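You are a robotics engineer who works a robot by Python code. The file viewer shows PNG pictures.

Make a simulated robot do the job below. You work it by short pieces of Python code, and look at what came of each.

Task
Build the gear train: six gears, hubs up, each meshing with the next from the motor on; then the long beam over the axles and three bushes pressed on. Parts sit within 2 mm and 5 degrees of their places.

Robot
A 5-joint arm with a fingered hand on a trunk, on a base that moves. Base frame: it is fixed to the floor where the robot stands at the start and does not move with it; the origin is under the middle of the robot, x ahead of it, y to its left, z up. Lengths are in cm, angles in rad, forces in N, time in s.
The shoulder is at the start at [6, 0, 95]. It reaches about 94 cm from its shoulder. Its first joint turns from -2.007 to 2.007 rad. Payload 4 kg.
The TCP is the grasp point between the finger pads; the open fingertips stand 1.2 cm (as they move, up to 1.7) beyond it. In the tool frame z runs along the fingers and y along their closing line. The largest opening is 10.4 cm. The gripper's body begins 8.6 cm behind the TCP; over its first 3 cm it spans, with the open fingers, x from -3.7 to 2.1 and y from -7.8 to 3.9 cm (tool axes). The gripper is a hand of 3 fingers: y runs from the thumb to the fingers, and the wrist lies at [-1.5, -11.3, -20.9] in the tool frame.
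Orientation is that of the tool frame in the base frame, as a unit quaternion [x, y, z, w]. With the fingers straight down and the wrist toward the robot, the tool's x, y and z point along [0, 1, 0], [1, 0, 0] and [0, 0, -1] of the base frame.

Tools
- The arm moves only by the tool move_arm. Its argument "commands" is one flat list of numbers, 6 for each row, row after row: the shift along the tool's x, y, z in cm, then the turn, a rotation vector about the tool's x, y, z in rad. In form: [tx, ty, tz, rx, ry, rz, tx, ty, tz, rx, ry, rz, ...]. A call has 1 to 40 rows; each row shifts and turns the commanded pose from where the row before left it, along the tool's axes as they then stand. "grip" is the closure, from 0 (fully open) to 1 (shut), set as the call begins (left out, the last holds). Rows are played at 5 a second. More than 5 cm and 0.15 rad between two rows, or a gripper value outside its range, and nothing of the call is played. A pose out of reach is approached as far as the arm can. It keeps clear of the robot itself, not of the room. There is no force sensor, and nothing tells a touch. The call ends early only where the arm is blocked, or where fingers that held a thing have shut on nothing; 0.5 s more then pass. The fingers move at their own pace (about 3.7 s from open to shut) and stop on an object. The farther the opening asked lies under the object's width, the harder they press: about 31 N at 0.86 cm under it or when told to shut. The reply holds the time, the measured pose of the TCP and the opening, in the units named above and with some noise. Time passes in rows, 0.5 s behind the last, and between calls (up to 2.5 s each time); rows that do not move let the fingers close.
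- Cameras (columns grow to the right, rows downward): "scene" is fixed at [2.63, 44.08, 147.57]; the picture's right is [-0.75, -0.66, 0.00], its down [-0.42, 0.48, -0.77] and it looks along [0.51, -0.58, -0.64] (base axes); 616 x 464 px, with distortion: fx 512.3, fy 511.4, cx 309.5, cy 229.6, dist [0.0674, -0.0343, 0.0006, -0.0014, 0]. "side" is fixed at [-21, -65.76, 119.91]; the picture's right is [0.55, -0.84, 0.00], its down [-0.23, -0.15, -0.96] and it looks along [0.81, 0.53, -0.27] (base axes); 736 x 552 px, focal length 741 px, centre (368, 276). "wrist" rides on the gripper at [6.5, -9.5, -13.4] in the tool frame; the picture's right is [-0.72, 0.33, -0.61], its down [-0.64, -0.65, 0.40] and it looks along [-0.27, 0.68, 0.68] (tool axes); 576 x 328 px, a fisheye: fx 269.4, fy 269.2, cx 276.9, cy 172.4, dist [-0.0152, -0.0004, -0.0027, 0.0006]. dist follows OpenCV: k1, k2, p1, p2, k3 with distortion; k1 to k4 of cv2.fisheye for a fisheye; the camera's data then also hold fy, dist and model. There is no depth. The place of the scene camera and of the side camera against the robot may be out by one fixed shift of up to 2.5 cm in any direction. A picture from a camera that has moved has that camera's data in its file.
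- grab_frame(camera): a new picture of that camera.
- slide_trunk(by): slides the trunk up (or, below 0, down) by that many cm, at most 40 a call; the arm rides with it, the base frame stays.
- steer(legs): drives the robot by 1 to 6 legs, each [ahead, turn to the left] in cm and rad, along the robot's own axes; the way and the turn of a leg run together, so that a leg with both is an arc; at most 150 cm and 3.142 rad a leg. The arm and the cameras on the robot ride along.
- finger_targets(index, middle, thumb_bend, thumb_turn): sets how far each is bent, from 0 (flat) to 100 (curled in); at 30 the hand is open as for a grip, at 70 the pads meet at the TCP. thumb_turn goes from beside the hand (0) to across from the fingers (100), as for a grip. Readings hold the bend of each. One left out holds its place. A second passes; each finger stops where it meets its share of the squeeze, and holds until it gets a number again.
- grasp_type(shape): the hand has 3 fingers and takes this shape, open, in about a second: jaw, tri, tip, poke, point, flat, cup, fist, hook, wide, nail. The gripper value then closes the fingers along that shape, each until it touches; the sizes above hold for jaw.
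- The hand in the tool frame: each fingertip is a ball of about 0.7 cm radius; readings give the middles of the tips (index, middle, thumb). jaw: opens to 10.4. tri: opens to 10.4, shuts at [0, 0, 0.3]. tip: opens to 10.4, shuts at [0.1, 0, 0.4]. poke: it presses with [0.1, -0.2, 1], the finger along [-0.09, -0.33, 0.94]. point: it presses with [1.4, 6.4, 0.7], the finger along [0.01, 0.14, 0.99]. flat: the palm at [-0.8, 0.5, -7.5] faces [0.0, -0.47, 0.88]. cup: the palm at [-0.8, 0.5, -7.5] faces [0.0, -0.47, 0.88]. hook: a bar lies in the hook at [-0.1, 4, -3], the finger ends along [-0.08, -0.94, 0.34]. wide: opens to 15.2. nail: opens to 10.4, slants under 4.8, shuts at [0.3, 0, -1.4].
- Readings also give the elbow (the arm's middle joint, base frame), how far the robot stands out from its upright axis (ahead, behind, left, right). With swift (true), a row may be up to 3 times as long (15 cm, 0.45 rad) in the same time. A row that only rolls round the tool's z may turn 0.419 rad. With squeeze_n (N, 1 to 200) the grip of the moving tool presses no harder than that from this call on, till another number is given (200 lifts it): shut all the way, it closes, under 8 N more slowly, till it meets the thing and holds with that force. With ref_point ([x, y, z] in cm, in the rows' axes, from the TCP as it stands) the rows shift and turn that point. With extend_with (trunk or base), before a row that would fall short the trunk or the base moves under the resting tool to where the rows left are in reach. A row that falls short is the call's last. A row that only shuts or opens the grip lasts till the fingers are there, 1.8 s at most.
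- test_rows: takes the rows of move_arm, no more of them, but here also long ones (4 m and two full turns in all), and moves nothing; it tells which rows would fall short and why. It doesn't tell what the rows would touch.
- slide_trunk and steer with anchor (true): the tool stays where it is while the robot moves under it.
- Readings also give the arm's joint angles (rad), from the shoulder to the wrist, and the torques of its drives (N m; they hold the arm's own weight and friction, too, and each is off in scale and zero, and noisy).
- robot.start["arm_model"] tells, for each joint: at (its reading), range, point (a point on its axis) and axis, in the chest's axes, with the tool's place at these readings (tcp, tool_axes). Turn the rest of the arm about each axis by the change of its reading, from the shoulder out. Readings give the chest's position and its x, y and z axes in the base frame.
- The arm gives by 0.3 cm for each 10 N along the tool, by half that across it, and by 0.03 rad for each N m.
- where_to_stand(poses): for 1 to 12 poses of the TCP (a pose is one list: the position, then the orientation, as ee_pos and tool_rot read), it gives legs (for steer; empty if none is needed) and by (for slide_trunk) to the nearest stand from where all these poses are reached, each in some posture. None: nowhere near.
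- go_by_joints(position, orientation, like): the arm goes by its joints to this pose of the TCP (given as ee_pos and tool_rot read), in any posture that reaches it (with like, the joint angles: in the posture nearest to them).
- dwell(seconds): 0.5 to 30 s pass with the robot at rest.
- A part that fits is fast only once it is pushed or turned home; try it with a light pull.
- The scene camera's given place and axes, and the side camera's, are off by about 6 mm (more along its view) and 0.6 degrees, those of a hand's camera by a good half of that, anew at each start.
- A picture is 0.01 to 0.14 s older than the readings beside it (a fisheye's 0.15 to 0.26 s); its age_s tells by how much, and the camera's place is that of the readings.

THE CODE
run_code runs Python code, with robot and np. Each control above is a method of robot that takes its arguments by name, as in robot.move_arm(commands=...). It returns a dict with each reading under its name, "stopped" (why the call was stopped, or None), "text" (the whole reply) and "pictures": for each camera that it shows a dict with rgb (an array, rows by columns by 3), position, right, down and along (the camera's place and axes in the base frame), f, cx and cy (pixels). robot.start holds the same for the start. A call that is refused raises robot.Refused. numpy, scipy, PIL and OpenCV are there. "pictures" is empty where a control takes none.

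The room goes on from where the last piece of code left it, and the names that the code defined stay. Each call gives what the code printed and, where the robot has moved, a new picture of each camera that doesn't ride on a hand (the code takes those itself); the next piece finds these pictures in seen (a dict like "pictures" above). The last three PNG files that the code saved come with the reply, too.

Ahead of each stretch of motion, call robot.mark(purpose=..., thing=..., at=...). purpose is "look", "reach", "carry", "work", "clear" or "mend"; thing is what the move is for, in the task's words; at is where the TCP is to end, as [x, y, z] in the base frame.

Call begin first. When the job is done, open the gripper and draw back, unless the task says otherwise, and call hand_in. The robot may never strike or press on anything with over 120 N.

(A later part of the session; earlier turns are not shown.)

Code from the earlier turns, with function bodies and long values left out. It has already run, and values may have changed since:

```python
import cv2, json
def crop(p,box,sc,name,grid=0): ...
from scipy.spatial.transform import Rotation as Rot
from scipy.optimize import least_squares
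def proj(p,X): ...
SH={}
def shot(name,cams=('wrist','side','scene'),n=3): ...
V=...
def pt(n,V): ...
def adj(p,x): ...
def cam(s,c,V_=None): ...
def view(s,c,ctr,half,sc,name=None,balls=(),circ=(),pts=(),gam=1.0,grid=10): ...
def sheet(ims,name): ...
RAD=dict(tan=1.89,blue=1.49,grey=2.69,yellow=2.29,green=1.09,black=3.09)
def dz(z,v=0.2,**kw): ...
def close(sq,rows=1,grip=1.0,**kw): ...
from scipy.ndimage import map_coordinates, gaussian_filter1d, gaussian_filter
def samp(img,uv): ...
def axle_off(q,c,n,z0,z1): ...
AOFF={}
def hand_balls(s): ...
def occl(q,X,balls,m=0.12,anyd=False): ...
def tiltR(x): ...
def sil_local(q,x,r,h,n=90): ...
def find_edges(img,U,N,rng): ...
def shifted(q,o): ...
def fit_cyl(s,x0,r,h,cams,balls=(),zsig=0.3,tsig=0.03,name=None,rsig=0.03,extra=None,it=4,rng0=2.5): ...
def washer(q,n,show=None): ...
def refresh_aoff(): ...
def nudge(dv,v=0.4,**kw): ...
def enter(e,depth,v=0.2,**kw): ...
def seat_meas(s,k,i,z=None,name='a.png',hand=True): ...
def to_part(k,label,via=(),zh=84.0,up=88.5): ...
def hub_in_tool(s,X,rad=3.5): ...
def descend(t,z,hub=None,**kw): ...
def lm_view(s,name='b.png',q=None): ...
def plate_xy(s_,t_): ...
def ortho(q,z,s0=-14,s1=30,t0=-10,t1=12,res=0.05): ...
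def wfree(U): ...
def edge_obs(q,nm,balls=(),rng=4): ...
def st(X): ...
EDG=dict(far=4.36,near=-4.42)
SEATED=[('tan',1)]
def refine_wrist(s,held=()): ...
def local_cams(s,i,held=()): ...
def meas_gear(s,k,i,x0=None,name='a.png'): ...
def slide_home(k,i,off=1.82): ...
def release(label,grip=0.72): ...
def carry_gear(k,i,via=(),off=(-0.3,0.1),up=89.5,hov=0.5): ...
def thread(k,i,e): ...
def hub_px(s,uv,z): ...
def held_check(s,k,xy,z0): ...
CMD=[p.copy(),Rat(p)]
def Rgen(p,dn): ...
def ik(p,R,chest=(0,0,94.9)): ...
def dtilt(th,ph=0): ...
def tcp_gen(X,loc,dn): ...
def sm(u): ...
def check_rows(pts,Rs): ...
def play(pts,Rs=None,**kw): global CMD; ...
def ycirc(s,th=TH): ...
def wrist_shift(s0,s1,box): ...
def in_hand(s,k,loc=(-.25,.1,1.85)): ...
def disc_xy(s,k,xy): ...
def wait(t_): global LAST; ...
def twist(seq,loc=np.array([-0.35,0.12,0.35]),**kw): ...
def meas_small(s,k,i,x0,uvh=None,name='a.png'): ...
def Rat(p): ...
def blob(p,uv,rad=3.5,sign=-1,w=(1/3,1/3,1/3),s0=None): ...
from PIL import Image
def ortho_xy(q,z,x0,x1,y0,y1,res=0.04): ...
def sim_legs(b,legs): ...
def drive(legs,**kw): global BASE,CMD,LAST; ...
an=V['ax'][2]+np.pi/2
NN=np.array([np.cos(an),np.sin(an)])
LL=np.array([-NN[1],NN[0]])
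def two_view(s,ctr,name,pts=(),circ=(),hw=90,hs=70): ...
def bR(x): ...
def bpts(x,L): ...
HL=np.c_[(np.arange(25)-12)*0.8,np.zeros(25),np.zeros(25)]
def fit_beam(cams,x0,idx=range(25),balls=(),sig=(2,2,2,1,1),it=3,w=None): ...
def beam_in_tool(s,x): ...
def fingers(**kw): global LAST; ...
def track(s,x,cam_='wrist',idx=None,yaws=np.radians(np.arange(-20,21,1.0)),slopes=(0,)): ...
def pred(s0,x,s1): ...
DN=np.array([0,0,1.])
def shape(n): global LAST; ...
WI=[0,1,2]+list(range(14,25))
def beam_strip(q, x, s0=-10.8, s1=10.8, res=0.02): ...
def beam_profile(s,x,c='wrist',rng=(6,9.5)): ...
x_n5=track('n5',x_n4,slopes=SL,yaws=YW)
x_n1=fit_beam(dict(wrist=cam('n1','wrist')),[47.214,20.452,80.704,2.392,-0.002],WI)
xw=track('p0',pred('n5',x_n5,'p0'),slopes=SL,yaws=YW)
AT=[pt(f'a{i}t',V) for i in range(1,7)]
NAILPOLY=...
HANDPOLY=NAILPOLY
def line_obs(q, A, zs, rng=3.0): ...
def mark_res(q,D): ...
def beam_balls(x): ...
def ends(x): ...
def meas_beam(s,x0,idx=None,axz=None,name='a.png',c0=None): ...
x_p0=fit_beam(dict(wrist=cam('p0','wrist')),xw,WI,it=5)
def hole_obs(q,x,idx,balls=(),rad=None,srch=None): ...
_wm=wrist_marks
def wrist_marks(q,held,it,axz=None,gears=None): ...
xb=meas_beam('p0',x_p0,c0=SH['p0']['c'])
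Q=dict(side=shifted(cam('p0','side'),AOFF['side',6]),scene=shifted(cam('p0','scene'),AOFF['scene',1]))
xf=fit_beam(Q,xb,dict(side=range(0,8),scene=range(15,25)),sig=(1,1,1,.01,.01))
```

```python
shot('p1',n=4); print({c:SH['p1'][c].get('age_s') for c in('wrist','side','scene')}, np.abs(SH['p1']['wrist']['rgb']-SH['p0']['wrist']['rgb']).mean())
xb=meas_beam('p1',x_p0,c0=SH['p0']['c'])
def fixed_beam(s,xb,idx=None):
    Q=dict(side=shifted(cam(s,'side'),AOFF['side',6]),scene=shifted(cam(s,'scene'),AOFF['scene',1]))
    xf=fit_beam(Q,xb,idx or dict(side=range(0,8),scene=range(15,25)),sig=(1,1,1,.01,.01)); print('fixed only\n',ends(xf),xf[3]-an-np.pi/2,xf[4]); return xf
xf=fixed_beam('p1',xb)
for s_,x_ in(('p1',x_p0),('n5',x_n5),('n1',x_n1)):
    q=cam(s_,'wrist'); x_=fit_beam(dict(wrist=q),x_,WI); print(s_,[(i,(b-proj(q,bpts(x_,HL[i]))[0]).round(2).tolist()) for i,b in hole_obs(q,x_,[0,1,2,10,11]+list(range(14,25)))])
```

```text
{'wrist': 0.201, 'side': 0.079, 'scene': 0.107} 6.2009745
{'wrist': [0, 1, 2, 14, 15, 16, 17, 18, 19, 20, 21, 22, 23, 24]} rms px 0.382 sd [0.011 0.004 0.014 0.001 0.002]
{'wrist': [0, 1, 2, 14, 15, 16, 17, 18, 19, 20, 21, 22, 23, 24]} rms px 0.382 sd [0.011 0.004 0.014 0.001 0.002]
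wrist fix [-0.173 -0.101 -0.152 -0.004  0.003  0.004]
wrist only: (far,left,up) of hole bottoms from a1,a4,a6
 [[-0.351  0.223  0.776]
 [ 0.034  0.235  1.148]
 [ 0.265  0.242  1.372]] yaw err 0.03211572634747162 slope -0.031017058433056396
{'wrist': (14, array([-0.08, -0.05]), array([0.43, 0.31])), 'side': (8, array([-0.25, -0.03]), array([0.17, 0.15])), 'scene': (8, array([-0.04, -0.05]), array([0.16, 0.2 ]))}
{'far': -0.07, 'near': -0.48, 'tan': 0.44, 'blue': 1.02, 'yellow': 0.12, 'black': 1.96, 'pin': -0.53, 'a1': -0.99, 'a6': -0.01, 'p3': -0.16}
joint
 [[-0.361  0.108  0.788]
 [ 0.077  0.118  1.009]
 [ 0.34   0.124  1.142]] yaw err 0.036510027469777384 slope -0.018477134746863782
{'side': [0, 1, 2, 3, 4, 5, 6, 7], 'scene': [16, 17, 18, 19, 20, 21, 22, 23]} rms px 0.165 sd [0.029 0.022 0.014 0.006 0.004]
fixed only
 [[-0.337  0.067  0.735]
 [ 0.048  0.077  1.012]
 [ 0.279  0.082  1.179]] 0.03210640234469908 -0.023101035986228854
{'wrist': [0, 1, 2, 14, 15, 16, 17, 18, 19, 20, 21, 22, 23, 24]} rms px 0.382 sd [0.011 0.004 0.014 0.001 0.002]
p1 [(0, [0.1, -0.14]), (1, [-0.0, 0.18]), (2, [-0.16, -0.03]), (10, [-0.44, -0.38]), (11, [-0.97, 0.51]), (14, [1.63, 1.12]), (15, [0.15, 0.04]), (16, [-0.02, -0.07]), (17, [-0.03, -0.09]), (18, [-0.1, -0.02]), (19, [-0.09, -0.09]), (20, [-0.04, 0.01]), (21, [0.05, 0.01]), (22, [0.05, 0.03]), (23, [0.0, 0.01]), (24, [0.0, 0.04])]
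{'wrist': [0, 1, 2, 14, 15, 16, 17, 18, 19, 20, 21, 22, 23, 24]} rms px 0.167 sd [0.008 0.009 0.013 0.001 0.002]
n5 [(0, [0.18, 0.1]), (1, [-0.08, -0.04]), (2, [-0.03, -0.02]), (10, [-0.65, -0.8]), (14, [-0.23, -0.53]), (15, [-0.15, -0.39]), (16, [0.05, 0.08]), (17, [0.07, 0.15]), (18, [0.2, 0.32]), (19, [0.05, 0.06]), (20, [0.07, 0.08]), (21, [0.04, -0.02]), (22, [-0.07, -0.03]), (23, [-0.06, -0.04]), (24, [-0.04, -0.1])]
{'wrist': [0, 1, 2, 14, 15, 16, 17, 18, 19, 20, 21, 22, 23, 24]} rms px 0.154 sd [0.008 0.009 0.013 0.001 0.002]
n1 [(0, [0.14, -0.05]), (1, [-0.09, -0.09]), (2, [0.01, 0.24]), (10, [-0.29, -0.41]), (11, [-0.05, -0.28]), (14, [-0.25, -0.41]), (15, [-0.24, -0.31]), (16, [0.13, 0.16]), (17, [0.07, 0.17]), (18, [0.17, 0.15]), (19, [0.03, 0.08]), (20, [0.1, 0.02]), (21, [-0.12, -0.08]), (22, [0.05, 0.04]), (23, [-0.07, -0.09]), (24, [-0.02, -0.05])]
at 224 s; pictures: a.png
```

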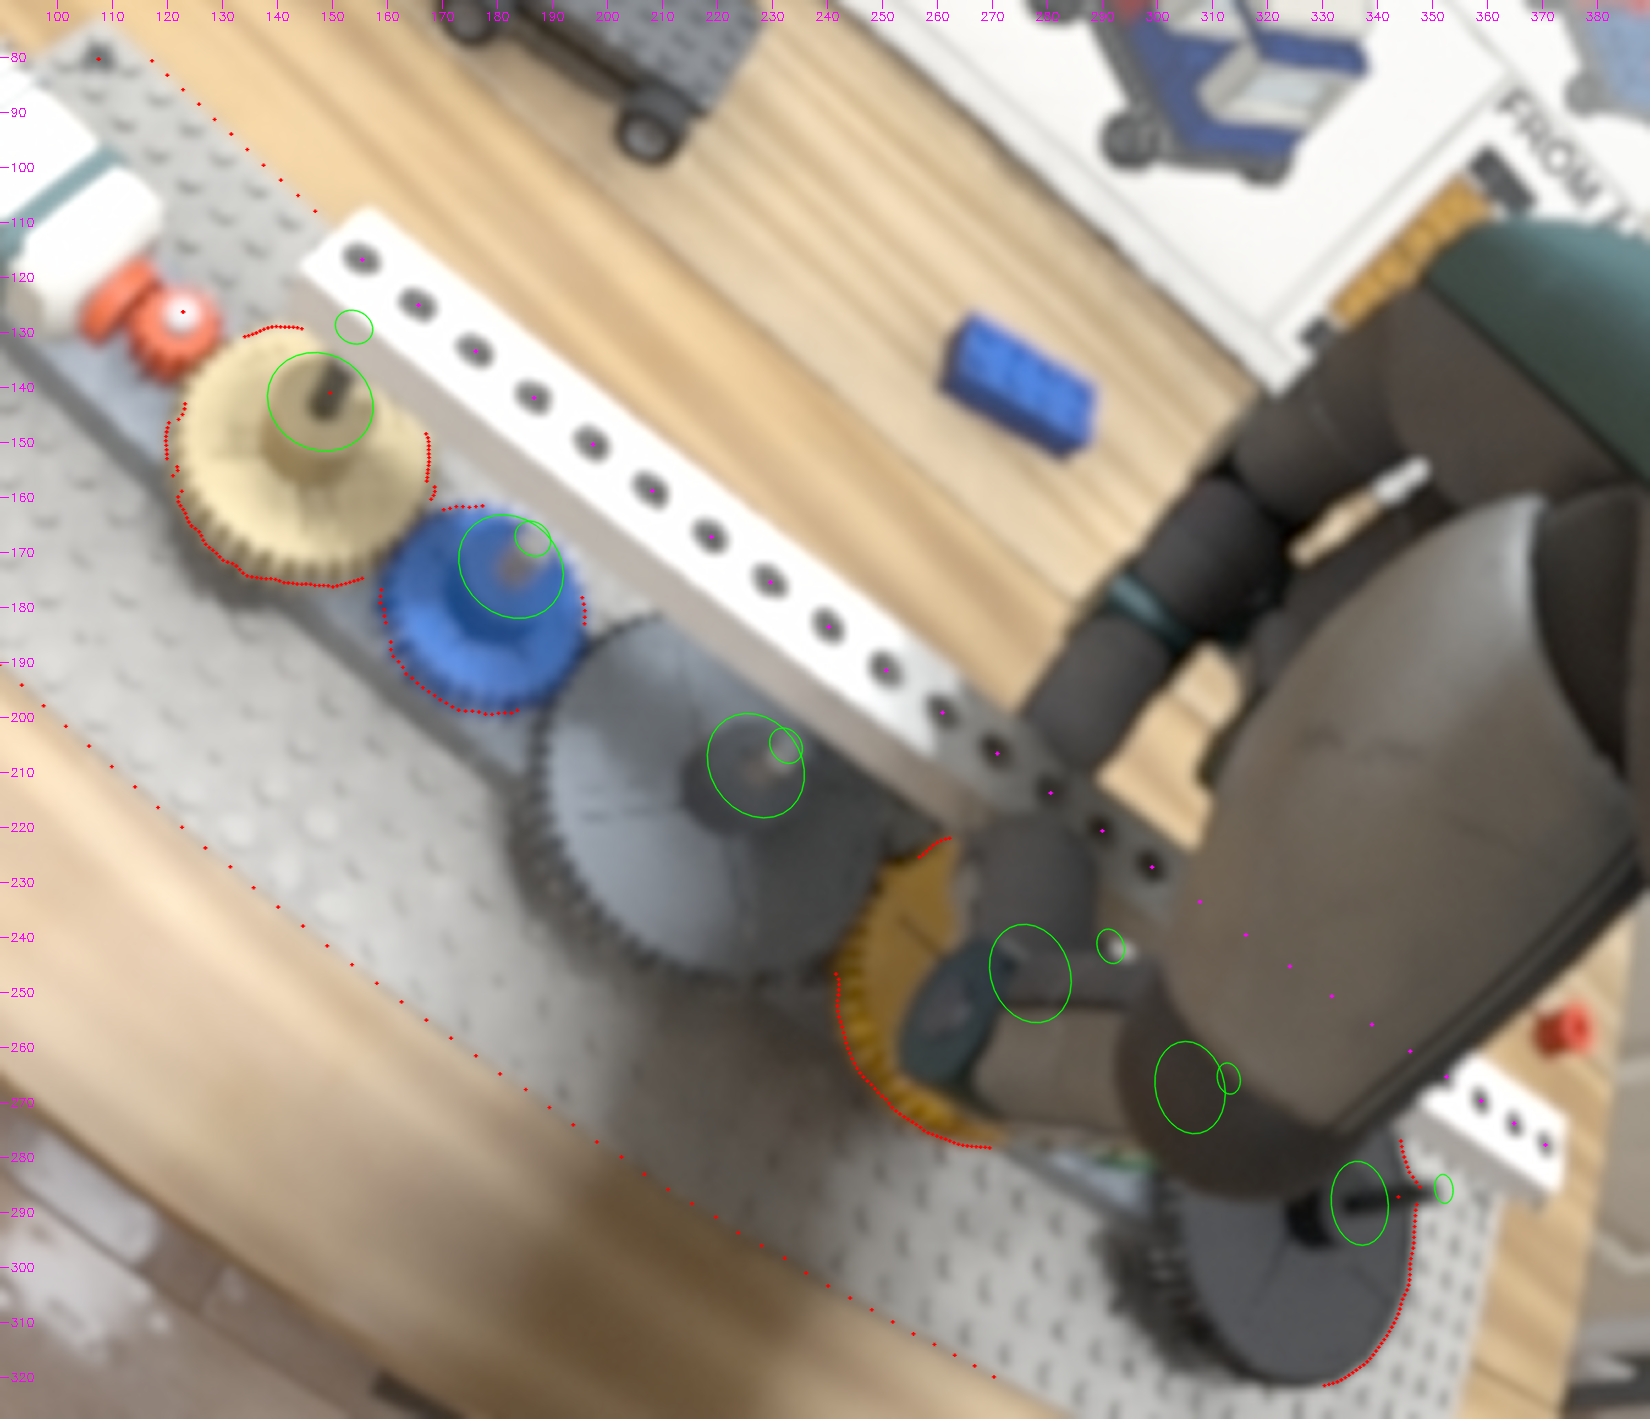

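```python
BLOC=np.array([0.22,-0.30,-0.72]); TH=0.0; PH=0.0
def bmove(far=0,left=0,up=0,dth=0,dph=0,n=None,rest=2,**kw):
    global TH,PH,DN
    C=CMD[0]+CMD[1]@BLOC; dv=np.r_[far*NN+left*LL,up]; n=n or max(2,int(np.ceil(np.linalg.norm(dv)/0.25)))
    us=list(np.arange(1,n+1)/n)+[1.0]*rest; dns=[dtilt(TH+dth*u,PH+dph*u) for u in us]
    pts=[tcp_gen(C+dv*u,BLOC,d) for u,d in zip(us,dns)]; Rs=[Rgen(p,d) for p,d in zip(pts,dns)]
    print('turn',Rot.from_matrix(Rs[-1]@CMD[1].T).as_rotvec())
    r=play(pts,Rs,**kw); TH+=dth; PH+=dph; DN=dtilt(TH,PH); return r
print(Rot.from_matrix(Rgen(CMD[0],dtilt(-0.02))@CMD[1].T).as_rotvec())
k_=Rot.from_matrix(Rgen(CMD[0],dtilt(-0.02))@CMD[1].T).as_rotvec()[2]/-0.02; print(k_)
WI=[0,1,2]+list(range(15,25)); BI=dict(wrist=WI,side=range(0,8),scene=range(16,24))
if k_>1:
    r=bmove(far=0.035,left=-0.08,up=-0.6,dth=-0.032/k_,n=4)
    shot('p2',n=4); xw=track('p2',pred('p0',x_p0,'p2'),slopes=(-.02,0,.02),yaws=np.radians(np.arange(-3,4,1.))); beam_in_tool('p2',xw)
    xb=meas_beam('p2',xw,BI,c0=np.array([-0.15,-0.1,0,0,0,0.])); xf=fixed_beam('p2',xb,BI); beam_profile('p2',xw)
```

```text
[ 0.02   0.002 -0.029]
1.4548097618170721
turn [ 0.022  0.002 -0.034]
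t 224.9 cmd [ 44.326 -32.108  84.395] meas-cmd [ 0.244 -0.052  0.105] rot [-0.002  0.008 -0.   ] gap 0.76 stop None
   tips [[0.42, 0.8, -1.26], [-0.83, -0.24, -5.67], [0.21, -1.59, -1.49]] bend [75.0, 100.0, 50.0, 100.0] tq [-1.13, -9.32, -0.71, -6.58, 0.17, -0.68, 0.07] chest [-5.42, -41.77, 94.96]
{'wrist': [0, 1, 2, 15, 16, 17, 18, 19, 20, 21, 22, 23, 24]} rms px 0.07 sd [0.011 0.004 0.014 0.001 0.002]
beam top centre in tool [ 0.223 -0.292 -1.489] dir [ 0.999 -0.03   0.034] alpha deg 1.74
{'wrist': [0, 1, 2, 15, 16, 17, 18, 19, 20, 21, 22, 23, 24]} rms px 0.07 sd [0.011 0.004 0.014 0.001 0.002]
{'wrist': [0, 1, 2, 15, 16, 17, 18, 19, 20, 21, 22, 23, 24]} rms px 0.07 sd [0.011 0.004 0.014 0.001 0.002]
wrist fix [-0.109  0.003  0.014 -0.001 -0.     0.001]
wrist only: (far,left,up) of hole bottoms from a1,a4,a6
 [[ 0.151 -0.022  0.184]
 [ 0.129 -0.021  0.336]
 [ 0.115 -0.02   0.428]] yaw err -0.001856986954833939 slope -0.012729540026596818
{'wrist': (13, array([ 0., -0.]), array([0.07, 0.08])), 'side': (8, array([ 0.02, -0.01]), array([0.15, 0.12])), 'scene': (8, array([-0.02,  0.06]), array([0.11, 0.14]))}
{'far': -0.22, 'near': -0.27, 'tan': 0.35, 'blue': 1.14, 'yellow': 0.3, 'black': 0.13, 'pin': 0.13, 'a1': -0.09, 'a6': -0.09, 'p3': 0.03}
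joint
 [[ 0.121 -0.032  0.235]
 [ 0.116 -0.031  0.355]
 [ 0.113 -0.031  0.427]] yaw err -0.00042808619541623294 slope -0.009954506353760828
{'side': [0, 1, 2, 3, 4, 5, 6, 7], 'scene': [16, 17, 18, 19, 20, 21, 22, 23]} rms px 0.128 sd [0.029 0.023 0.014 0.006 0.004]
fixed only
 [[ 0.131 -0.039  0.244]
 [ 0.096 -0.038  0.366]
 [ 0.075 -0.038  0.44 ]] -0.0028803489226221224 -0.010175689620538086
p2 view angle 37.0 D 15.7 edges [(-0.494, 17.3), (0.504, -15.6), (1.061, -3.0), (1.201, -2.8)]
at 225 s; pictures: scene, side, a.png
```

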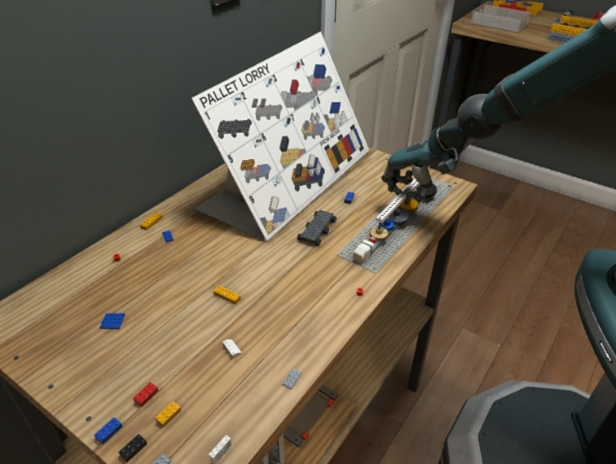

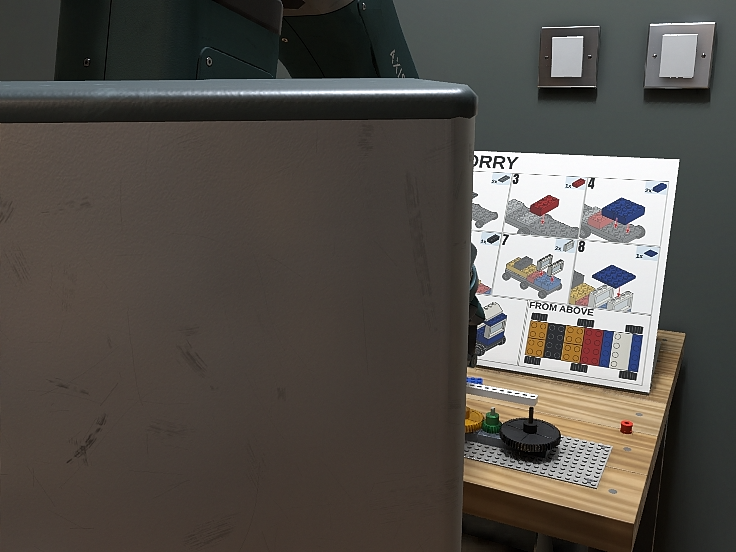

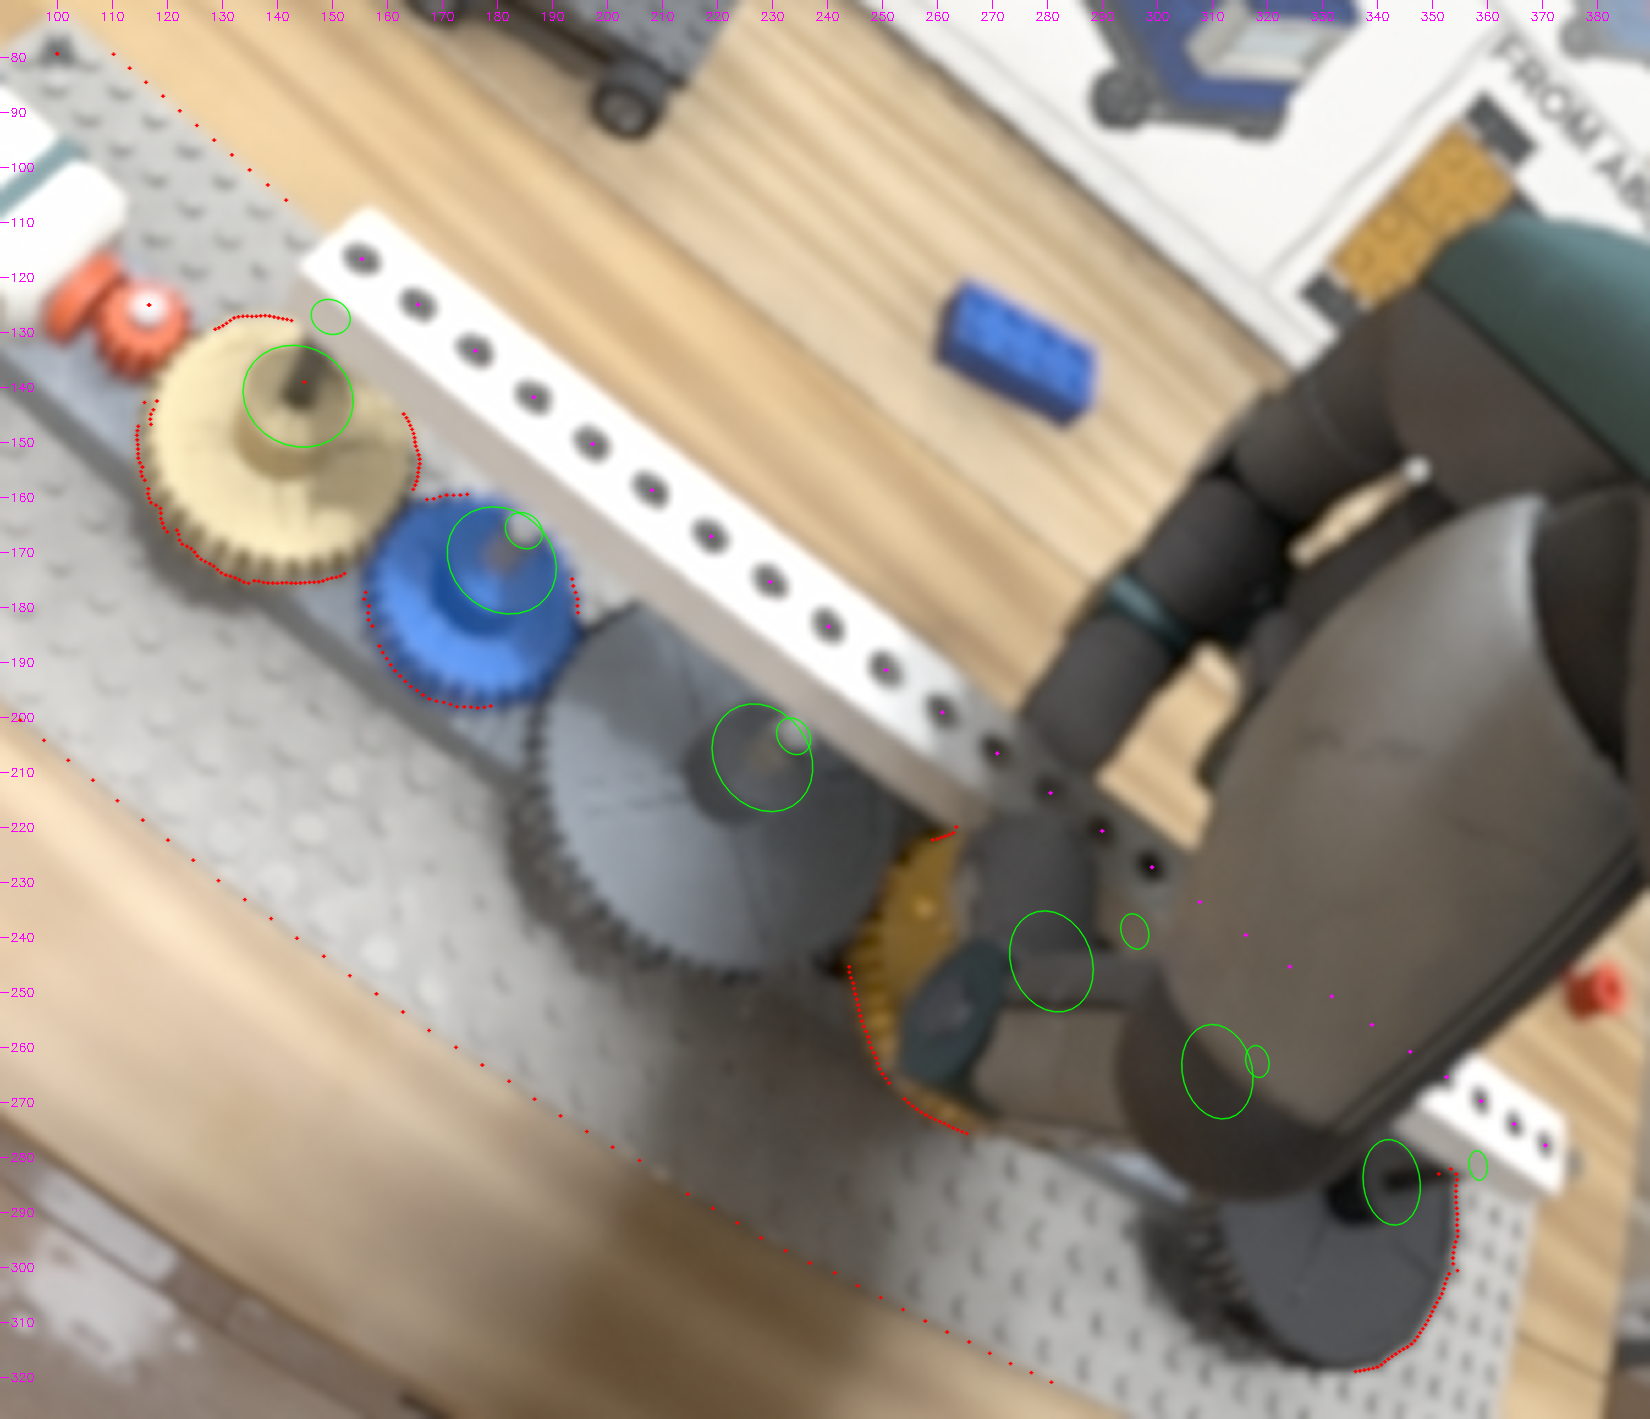

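```python
xw=fit_beam(dict(wrist=cam('p2','wrist')),xw,WI)
beam_profile('p2',xw,'wrist',(2.2,4.2)); beam_profile('p2',xw,'wrist',(8.0,9.6)); beam_profile('p2',xf,'side',(-9.3,-4.5))
for c_,ang,D in(('wrist',37.0,15.7),('flat n1',39.6,15.9),('side',63,76)):
    for ro in(0,3):
        a=np.radians(ang+ro); f=lambda y,z:(y*np.cos(a)-z*np.sin(a))/(1-(y*np.sin(a)+z*np.cos(a))/D); print(c_,ro,round(f(-.62,0),3),round(f(.62,0),3),round(f(.62,-.78),3))
r=bmove(far=-0.09,left=0.02,up=-0.06,n=2)
shot('p3',n=4); xw=track('p3',pred('p2',xw,'p3'),slopes=(-.02,0,.02),yaws=np.radians(np.arange(-2,3,1.))); beam_in_tool('p3',xw)
AXZ={1:np.linspace(83.25,83.6,4),6:np.linspace(83.4,83.9,5)}
xb=meas_beam('p3',xw,BI,AXZ,c0=SH['p2']['c']); xf=fixed_beam('p3',xb,BI)
```

```text
{'wrist': [0, 1, 2, 15, 16, 17, 18, 19, 20, 21, 22, 23, 24]} rms px 0.07 sd [0.011 0.004 0.014 0.001 0.002]
p2 view angle 37.0 D 15.7 edges [(-0.485, 19.0), (0.505, -16.5), (0.962, -2.5), (1.235, -3.6)]
p2 view angle 37.0 D 15.7 edges [(-0.864, -2.5), (-0.496, 15.8), (0.502, -15.4), (1.017, -7.5)]
p2 view angle 65.1 D 75.6 edges [(-0.948, 4.8), (-0.809, -4.6), (-0.672, 2.6), (-0.502, 3.4), (-0.379, -2.6), (-0.234, 18.8), (0.235, -26.0), (0.381, 4.9), (0.819, -2.9), (0.952, 5.9), (1.221, 3.1)]
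wrist 0 -0.484 0.507 0.949
wrist 3 -0.463 0.487 0.964
flat n1 0 -0.466 0.49 0.962
flat n1 3 -0.445 0.469 0.975
side 0 -0.279 0.284 0.979
side 3 -0.25 0.254 0.968
turn [-0. -0.  0.]
t 225.9 cmd [ 44.234 -32.097  84.335] meas-cmd [ 0.046 -0.043  0.215] rot [-0.002  0.008 -0.001] gap 0.76 stop None
   tips [[0.42, 0.8, -1.26], [-0.83, -0.24, -5.67], [0.21, -1.59, -1.49]] bend [75.0, 100.0, 50.0, 100.0] tq [-0.84, -9.49, -0.37, -6.9, 0.19, -0.51, 0.02] chest [-5.4, -41.77, 94.96]
{'wrist': [0, 1, 2, 15, 16, 17, 18, 19, 20, 21, 22, 23, 24]} rms px 0.067 sd [0.011 0.004 0.014 0.001 0.002]
beam top centre in tool [ 0.223 -0.292 -1.489] dir [ 0.999 -0.03   0.034] alpha deg 1.73
{'wrist': [0, 1, 2, 15, 16, 17, 18, 19, 20, 21, 22, 23, 24]} rms px 0.067 sd [0.011 0.004 0.014 0.001 0.002]
{'wrist': [0, 1, 2, 15, 16, 17, 18, 19, 20, 21, 22, 23, 24]} rms px 0.067 sd [0.011 0.004 0.014 0.001 0.002]
wrist fix [-0.19  -0.078 -0.066 -0.002  0.     0.001]
wrist only: (far,left,up) of hole bottoms from a1,a4,a6
 [[-0.076 -0.048  0.18 ]
 [-0.118 -0.047  0.336]
 [-0.144 -0.046  0.429]] yaw err -0.0035371929572223237 slope -0.01297865430402112
{'wrist': (13, array([ 0.02, -0.01]), array([0.07, 0.07])), 'side': (8, array([-0.01, -0.02]), array([0.2 , 0.12])), 'scene': (8, array([0.1 , 0.14]), array([0.12, 0.14]))}
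{'far': -0.14, 'near': -0.27, 'tan': 0.52, 'blue': 1.13, 'yellow': 0.36, 'black': -0.0, 'pin': 0.19, 'a1': -0.27, 'a6': 0.08, 'p3': -0.11}
joint
 [[-0.064 -0.062  0.219]
 [-0.102 -0.061  0.352]
 [-0.124 -0.06   0.431]] yaw err -0.00311122414659315 slope -0.011084978007404444
{'side': [0, 1, 2, 3, 4, 5, 6, 7], 'scene': [16, 17, 18, 19, 20, 21, 22, 23]} rms px 0.147 sd [0.028 0.023 0.014 0.006 0.004]
fixed only
 [[-0.027 -0.068  0.235]
 [-0.102 -0.067  0.36 ]
 [-0.148 -0.066  0.436]] -0.006323955669610193 -0.010445433108655968
at 226 s; pictures: scene, side, a.png
```

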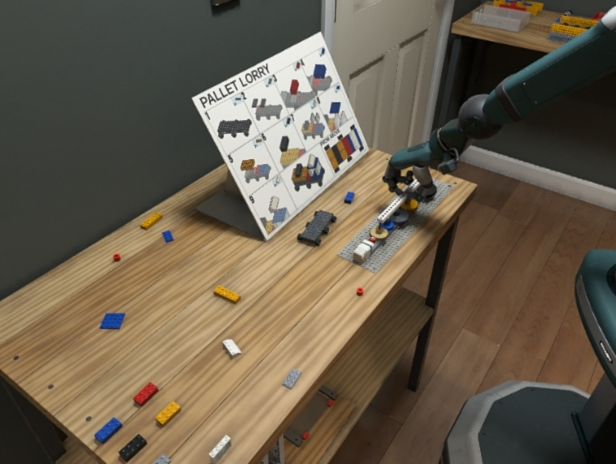

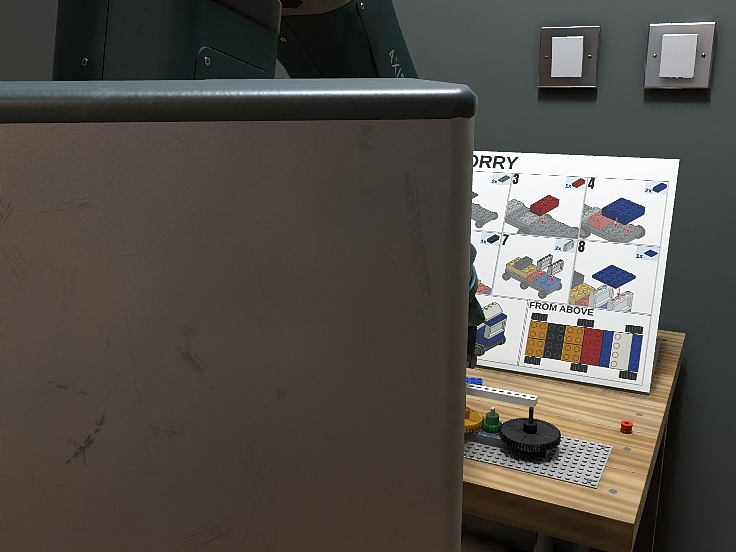

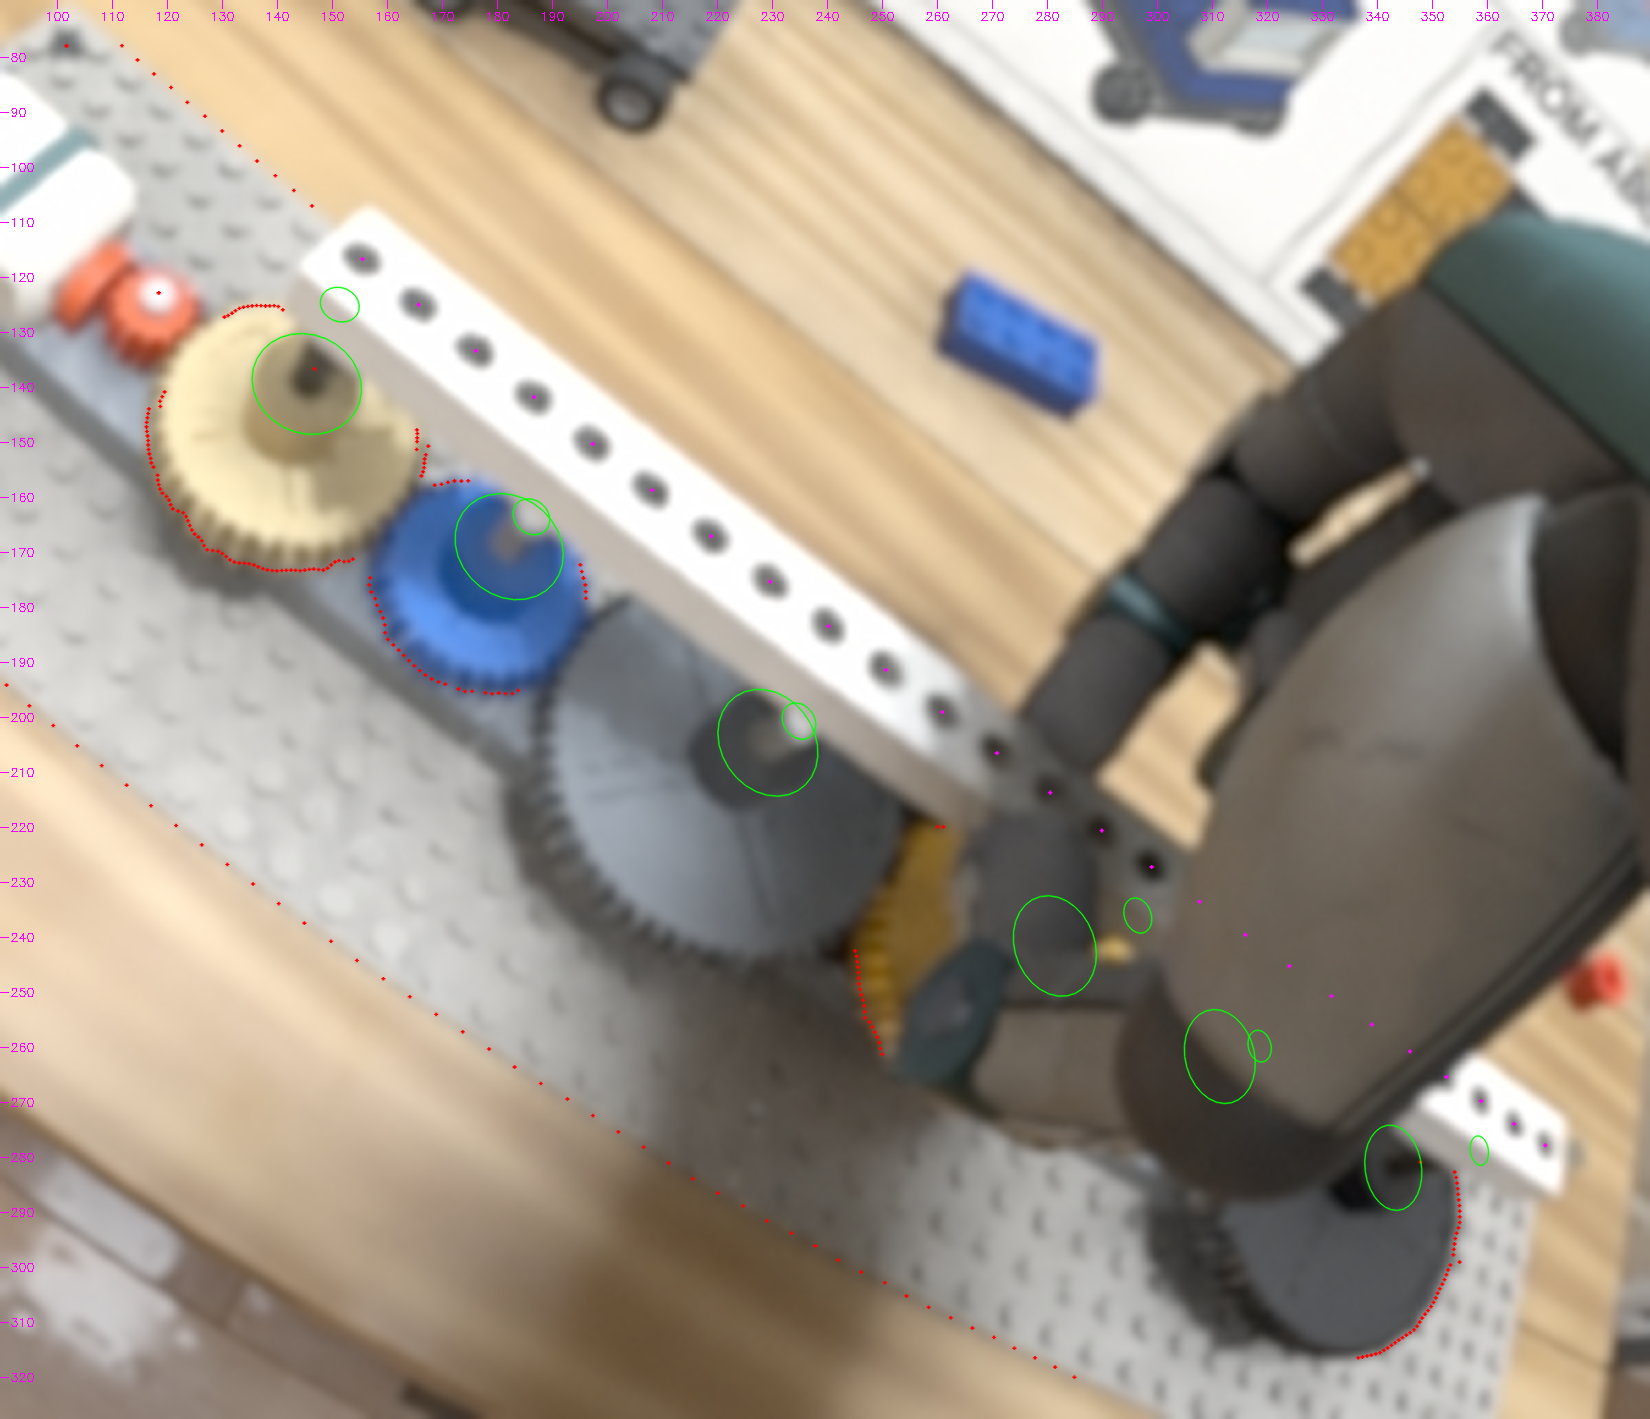

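```python
def bseq(steps,**kw):
    # steps: (far,left,up[,dth]) from where the beam's middle stands now
    global TH,DN
    C=CMD[0]+CMD[1]@BLOC; dns=[dtilt(TH+(s_[3] if len(s_)>3 else 0),PH) for s_ in steps]
    pts=[tcp_gen(C+np.r_[s_[0]*NN+s_[1]*LL,s_[2]],BLOC,d) for s_,d in zip(steps,dns)]
    r=play(pts,[Rgen(p,d) for p,d in zip(pts,dns)],**kw); TH+=steps[-1][3] if len(steps[-1])>3 else 0; DN=dtilt(TH,PH); return r
def bcheck(s0,s1,axz={},idx=None):
    global xw,xb
    idx=idx or BI
    shot(s1,n=4); xw=track(s1,pred(s0,xw,s1),idx=idx['wrist'],slopes=(-.06,-.04,-.02,0,.02,.04,.06),yaws=np.radians(np.arange(-3,4,1.))); beam_in_tool(s1,xw)
    xb=meas_beam(s1,xw,idx,axz,c0=np.array([-0.15,-0.04,-0.03,-0.001,0,0.001])); beam_profile(s1,xw,'wrist',(2.2,4.2))
    sheet([view(s1,'side',AT[5]+[0,2,0],(45,30),10,gam=0.7),view(s1,'scene',AT[2],30,10,gam=0.7)],'b.png')
r=bseq([(.06,.03,-.05,.001),(.08,.04,-.15,.0015),(.08,.04,-.28,.0015),(.08,.04,-.41,.0015),(.08,.04,-.54,.0015),(.08,.04,-.67,.0015),(.08,.04,-.67,.0015),(.08,.04,-.67,.0015)])
bcheck('p3','p4')
```

```text
t 227.6 cmd [ 44.31  -32.049  83.666] meas-cmd [ 0.12  -0.051  0.154] rot [-0.001  0.008 -0.004] gap 0.76 stop None
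   tips [[0.42, 0.8, -1.26], [-0.83, -0.24, -5.67], [0.21, -1.59, -1.49]] bend [75.0, 100.0, 50.0, 100.0] tq [-0.92, -9.9, -0.64, -6.54, 0.18, -0.56, 0.02] chest [-5.41, -41.77, 94.96]
{'wrist': [0, 1, 2, 15, 16, 17, 18, 19, 20, 21, 22, 23, 24]} rms px 0.096 sd [0.011 0.004 0.014 0.001 0.002]
beam top centre in tool [ 0.224 -0.295 -1.495] dir [ 0.999 -0.032  0.029] alpha deg 1.83
{'wrist': [0, 1, 2, 15, 16, 17, 18, 19, 20, 21, 22, 23, 24]} rms px 0.096 sd [0.011 0.004 0.014 0.001 0.002]
{'wrist': [0, 1, 2, 15, 16, 17, 18, 19, 20, 21, 22, 23, 24]} rms px 0.096 sd [0.011 0.004 0.014 0.001 0.002]
wrist fix [-0.047 -0.059 -0.068 -0.002  0.     0.   ]
wrist only: (far,left,up) of hole bottoms from a1,a4,a6
 [[ 0.045 -0.014 -0.437]
 [ 0.045 -0.013 -0.359]
 [ 0.044 -0.013 -0.312]] yaw err -5.590742646388591e-05 slope -0.006524303745082114
{'wrist': (13, array([-0.01, -0.  ]), array([0.12, 0.08])), 'side': (8, array([0.02, 0.01]), array([0.15, 0.14])), 'scene': (8, array([-0.01,  0.02]), array([0.18, 0.25]))}
{'far': -0.19, 'near': -0.33, 'tan': 0.35, 'blue': 1.26, 'yellow': 1.1, 'black': -0.1, 'pin': 0.07, 'p3': -0.09}
joint
 [[ 0.022 -0.014 -0.4  ]
 [ 0.029 -0.014 -0.33 ]
 [ 0.034 -0.014 -0.288]] yaw err 0.0005850992320355353 slope -0.0058359571050158755
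p4 view angle 37.0 D 15.7 edges [(-0.493, 19.6), (0.509, -16.6), (0.996, -9.8)]
at 228 s; pictures: scene, side, a.png, b.png
```

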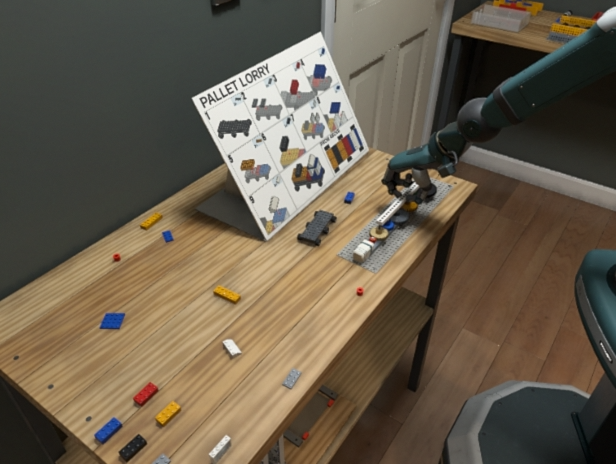

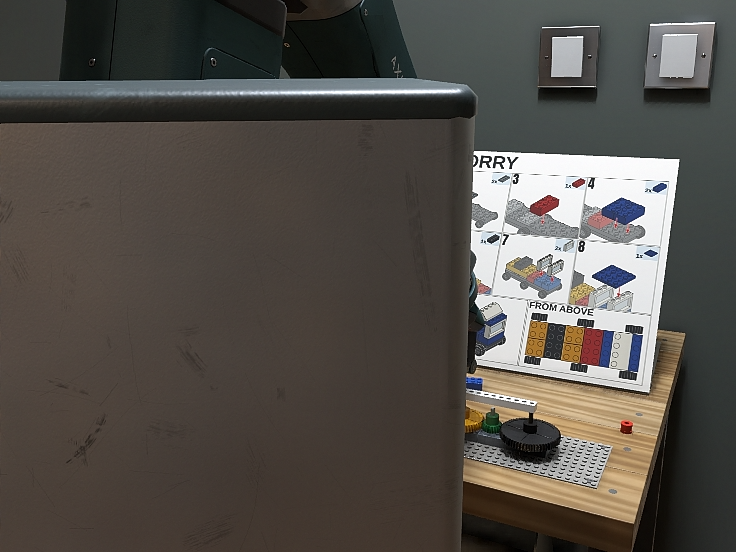

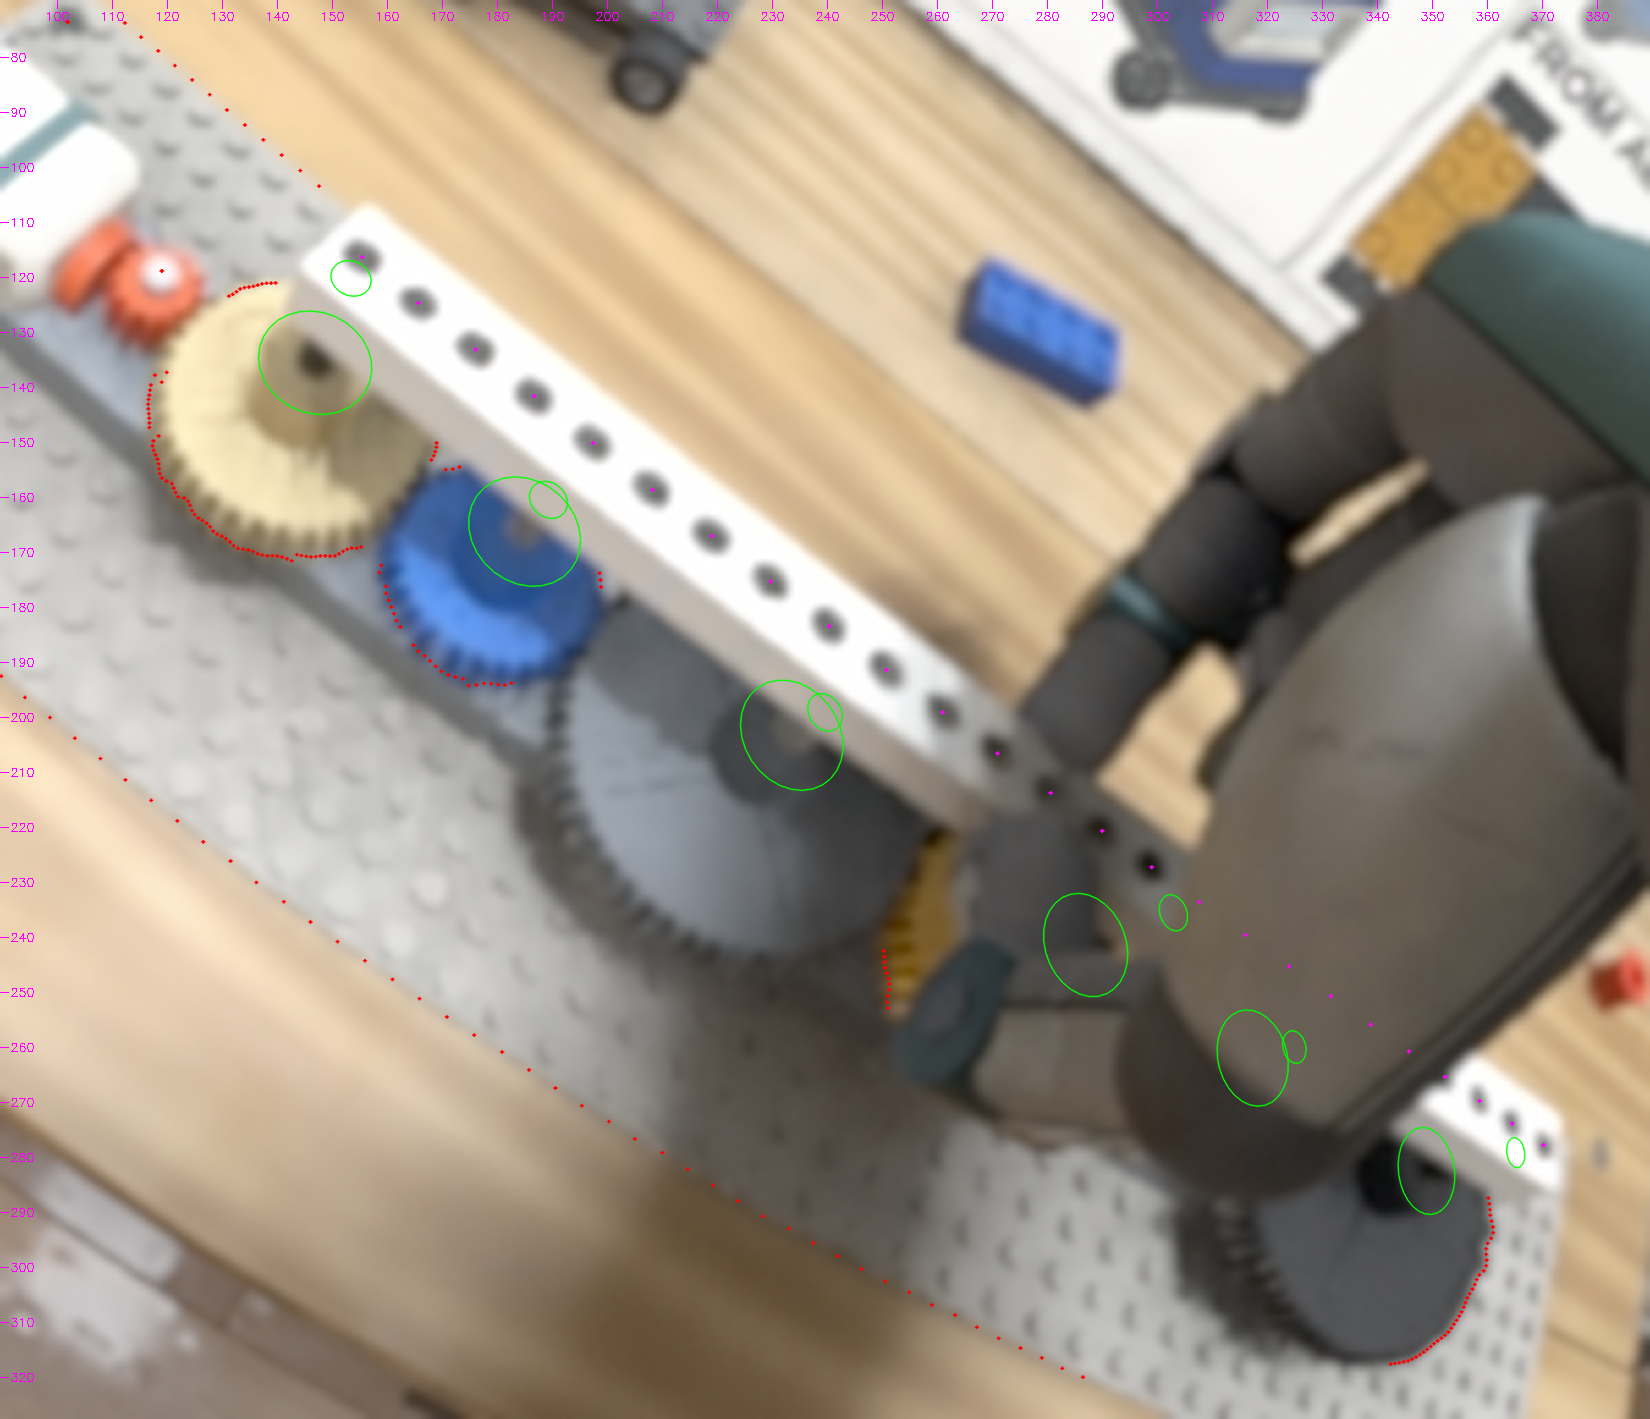

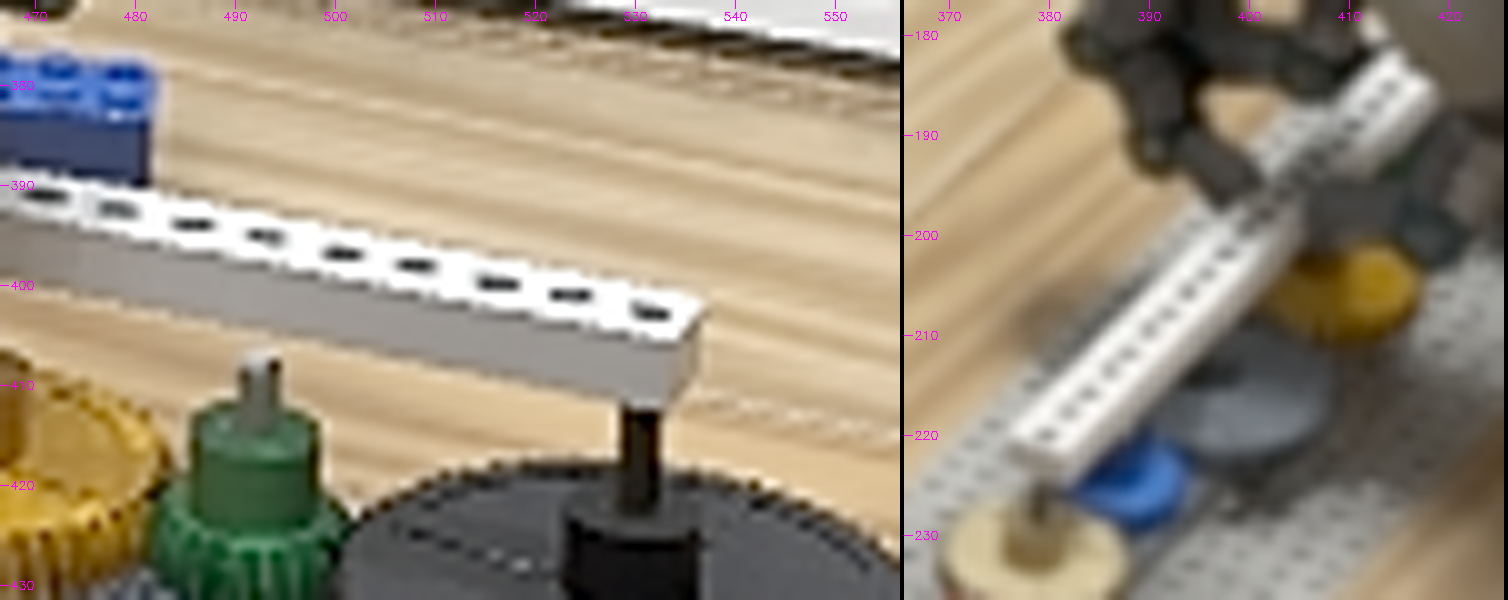

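```python
r=bseq([(0,0,z) for z in(-.18,-.36,-.52,-.66,-.8,-.92,-.92)])
BI2=dict(wrist=[1,2]+list(range(15,23)),side=range(1,8),scene=range(16,22))
bcheck('p4','p5',idx=BI2)
e=ends(xb)
if e[:,2].max()<-1.05 and r['joint torques'][5]<-0.45:
    d=1.70+e[:,2].mean(); r=bseq([(0,0,-d*u) for u in(.35,.7,1,1,1)])
    bcheck('p5','p6',idx=BI2)
```

```text
t 229.1 cmd [ 44.31  -32.049  82.746] meas-cmd [ 0.08  -0.131  0.234] rot [-0.001  0.008 -0.004] gap 0.8 stop None
   tips [[0.42, 0.8, -1.26], [-0.83, -0.24, -5.67], [0.21, -1.59, -1.49]] bend [75.0, 100.0, 50.0, 100.0] tq [0.07, -9.22, -0.48, -4.96, 0.17, 0.0, -0.11] chest [-5.4, -41.75, 94.96]
{'wrist': [1, 2, 15, 16, 17, 18, 19, 20, 21, 22]} rms px 0.059 sd [0.016 0.004 0.021 0.002 0.002]
beam top centre in tool [ 0.238 -0.302 -1.51 ] dir [ 0.999 -0.034  0.024] alpha deg 1.96
{'wrist': [1, 2, 15, 16, 17, 18, 19, 20, 21, 22]} rms px 0.059 sd [0.016 0.004 0.021 0.002 0.002]
{'wrist': [1, 2, 15, 16, 17, 18, 19, 20, 21, 22]} rms px 0.059 sd [0.016 0.004 0.021 0.002 0.002]
wrist fix [-0.182 -0.09  -0.14  -0.002  0.002  0.   ]
wrist only: (far,left,up) of hole bottoms from a1,a4,a6
 [[ 0.008 -0.015 -1.192]
 [ 0.033 -0.015 -1.16 ]
 [ 0.048 -0.015 -1.141]] yaw err 0.002116852626035559 slope -0.0026291158690379063
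{'wrist': (10, array([-0., -0.]), array([0.07, 0.05])), 'side': (7, array([-0.,  0.]), array([0.19, 0.13])), 'scene': (6, array([0.  , 0.02]), array([0.09, 0.04]))}
{'far': -0.19, 'near': -0.3, 'tan': 0.4, 'blue': 1.15, 'yellow': 0.21, 'black': 0.0, 'pin': 0.01, 'p3': -0.17}
joint
 [[-0.001 -0.015 -1.176]
 [ 0.024 -0.015 -1.152]
 [ 0.039 -0.015 -1.138]] yaw err 0.0020788420368009763 slope -0.001974702434226639
p5 view angle 37.2 D 15.6 edges [(-0.67, 4.0), (-0.484, 16.6), (0.507, -16.6), (0.997, -9.8)]
at 229 s; pictures: scene, side, a.png, b.png
```

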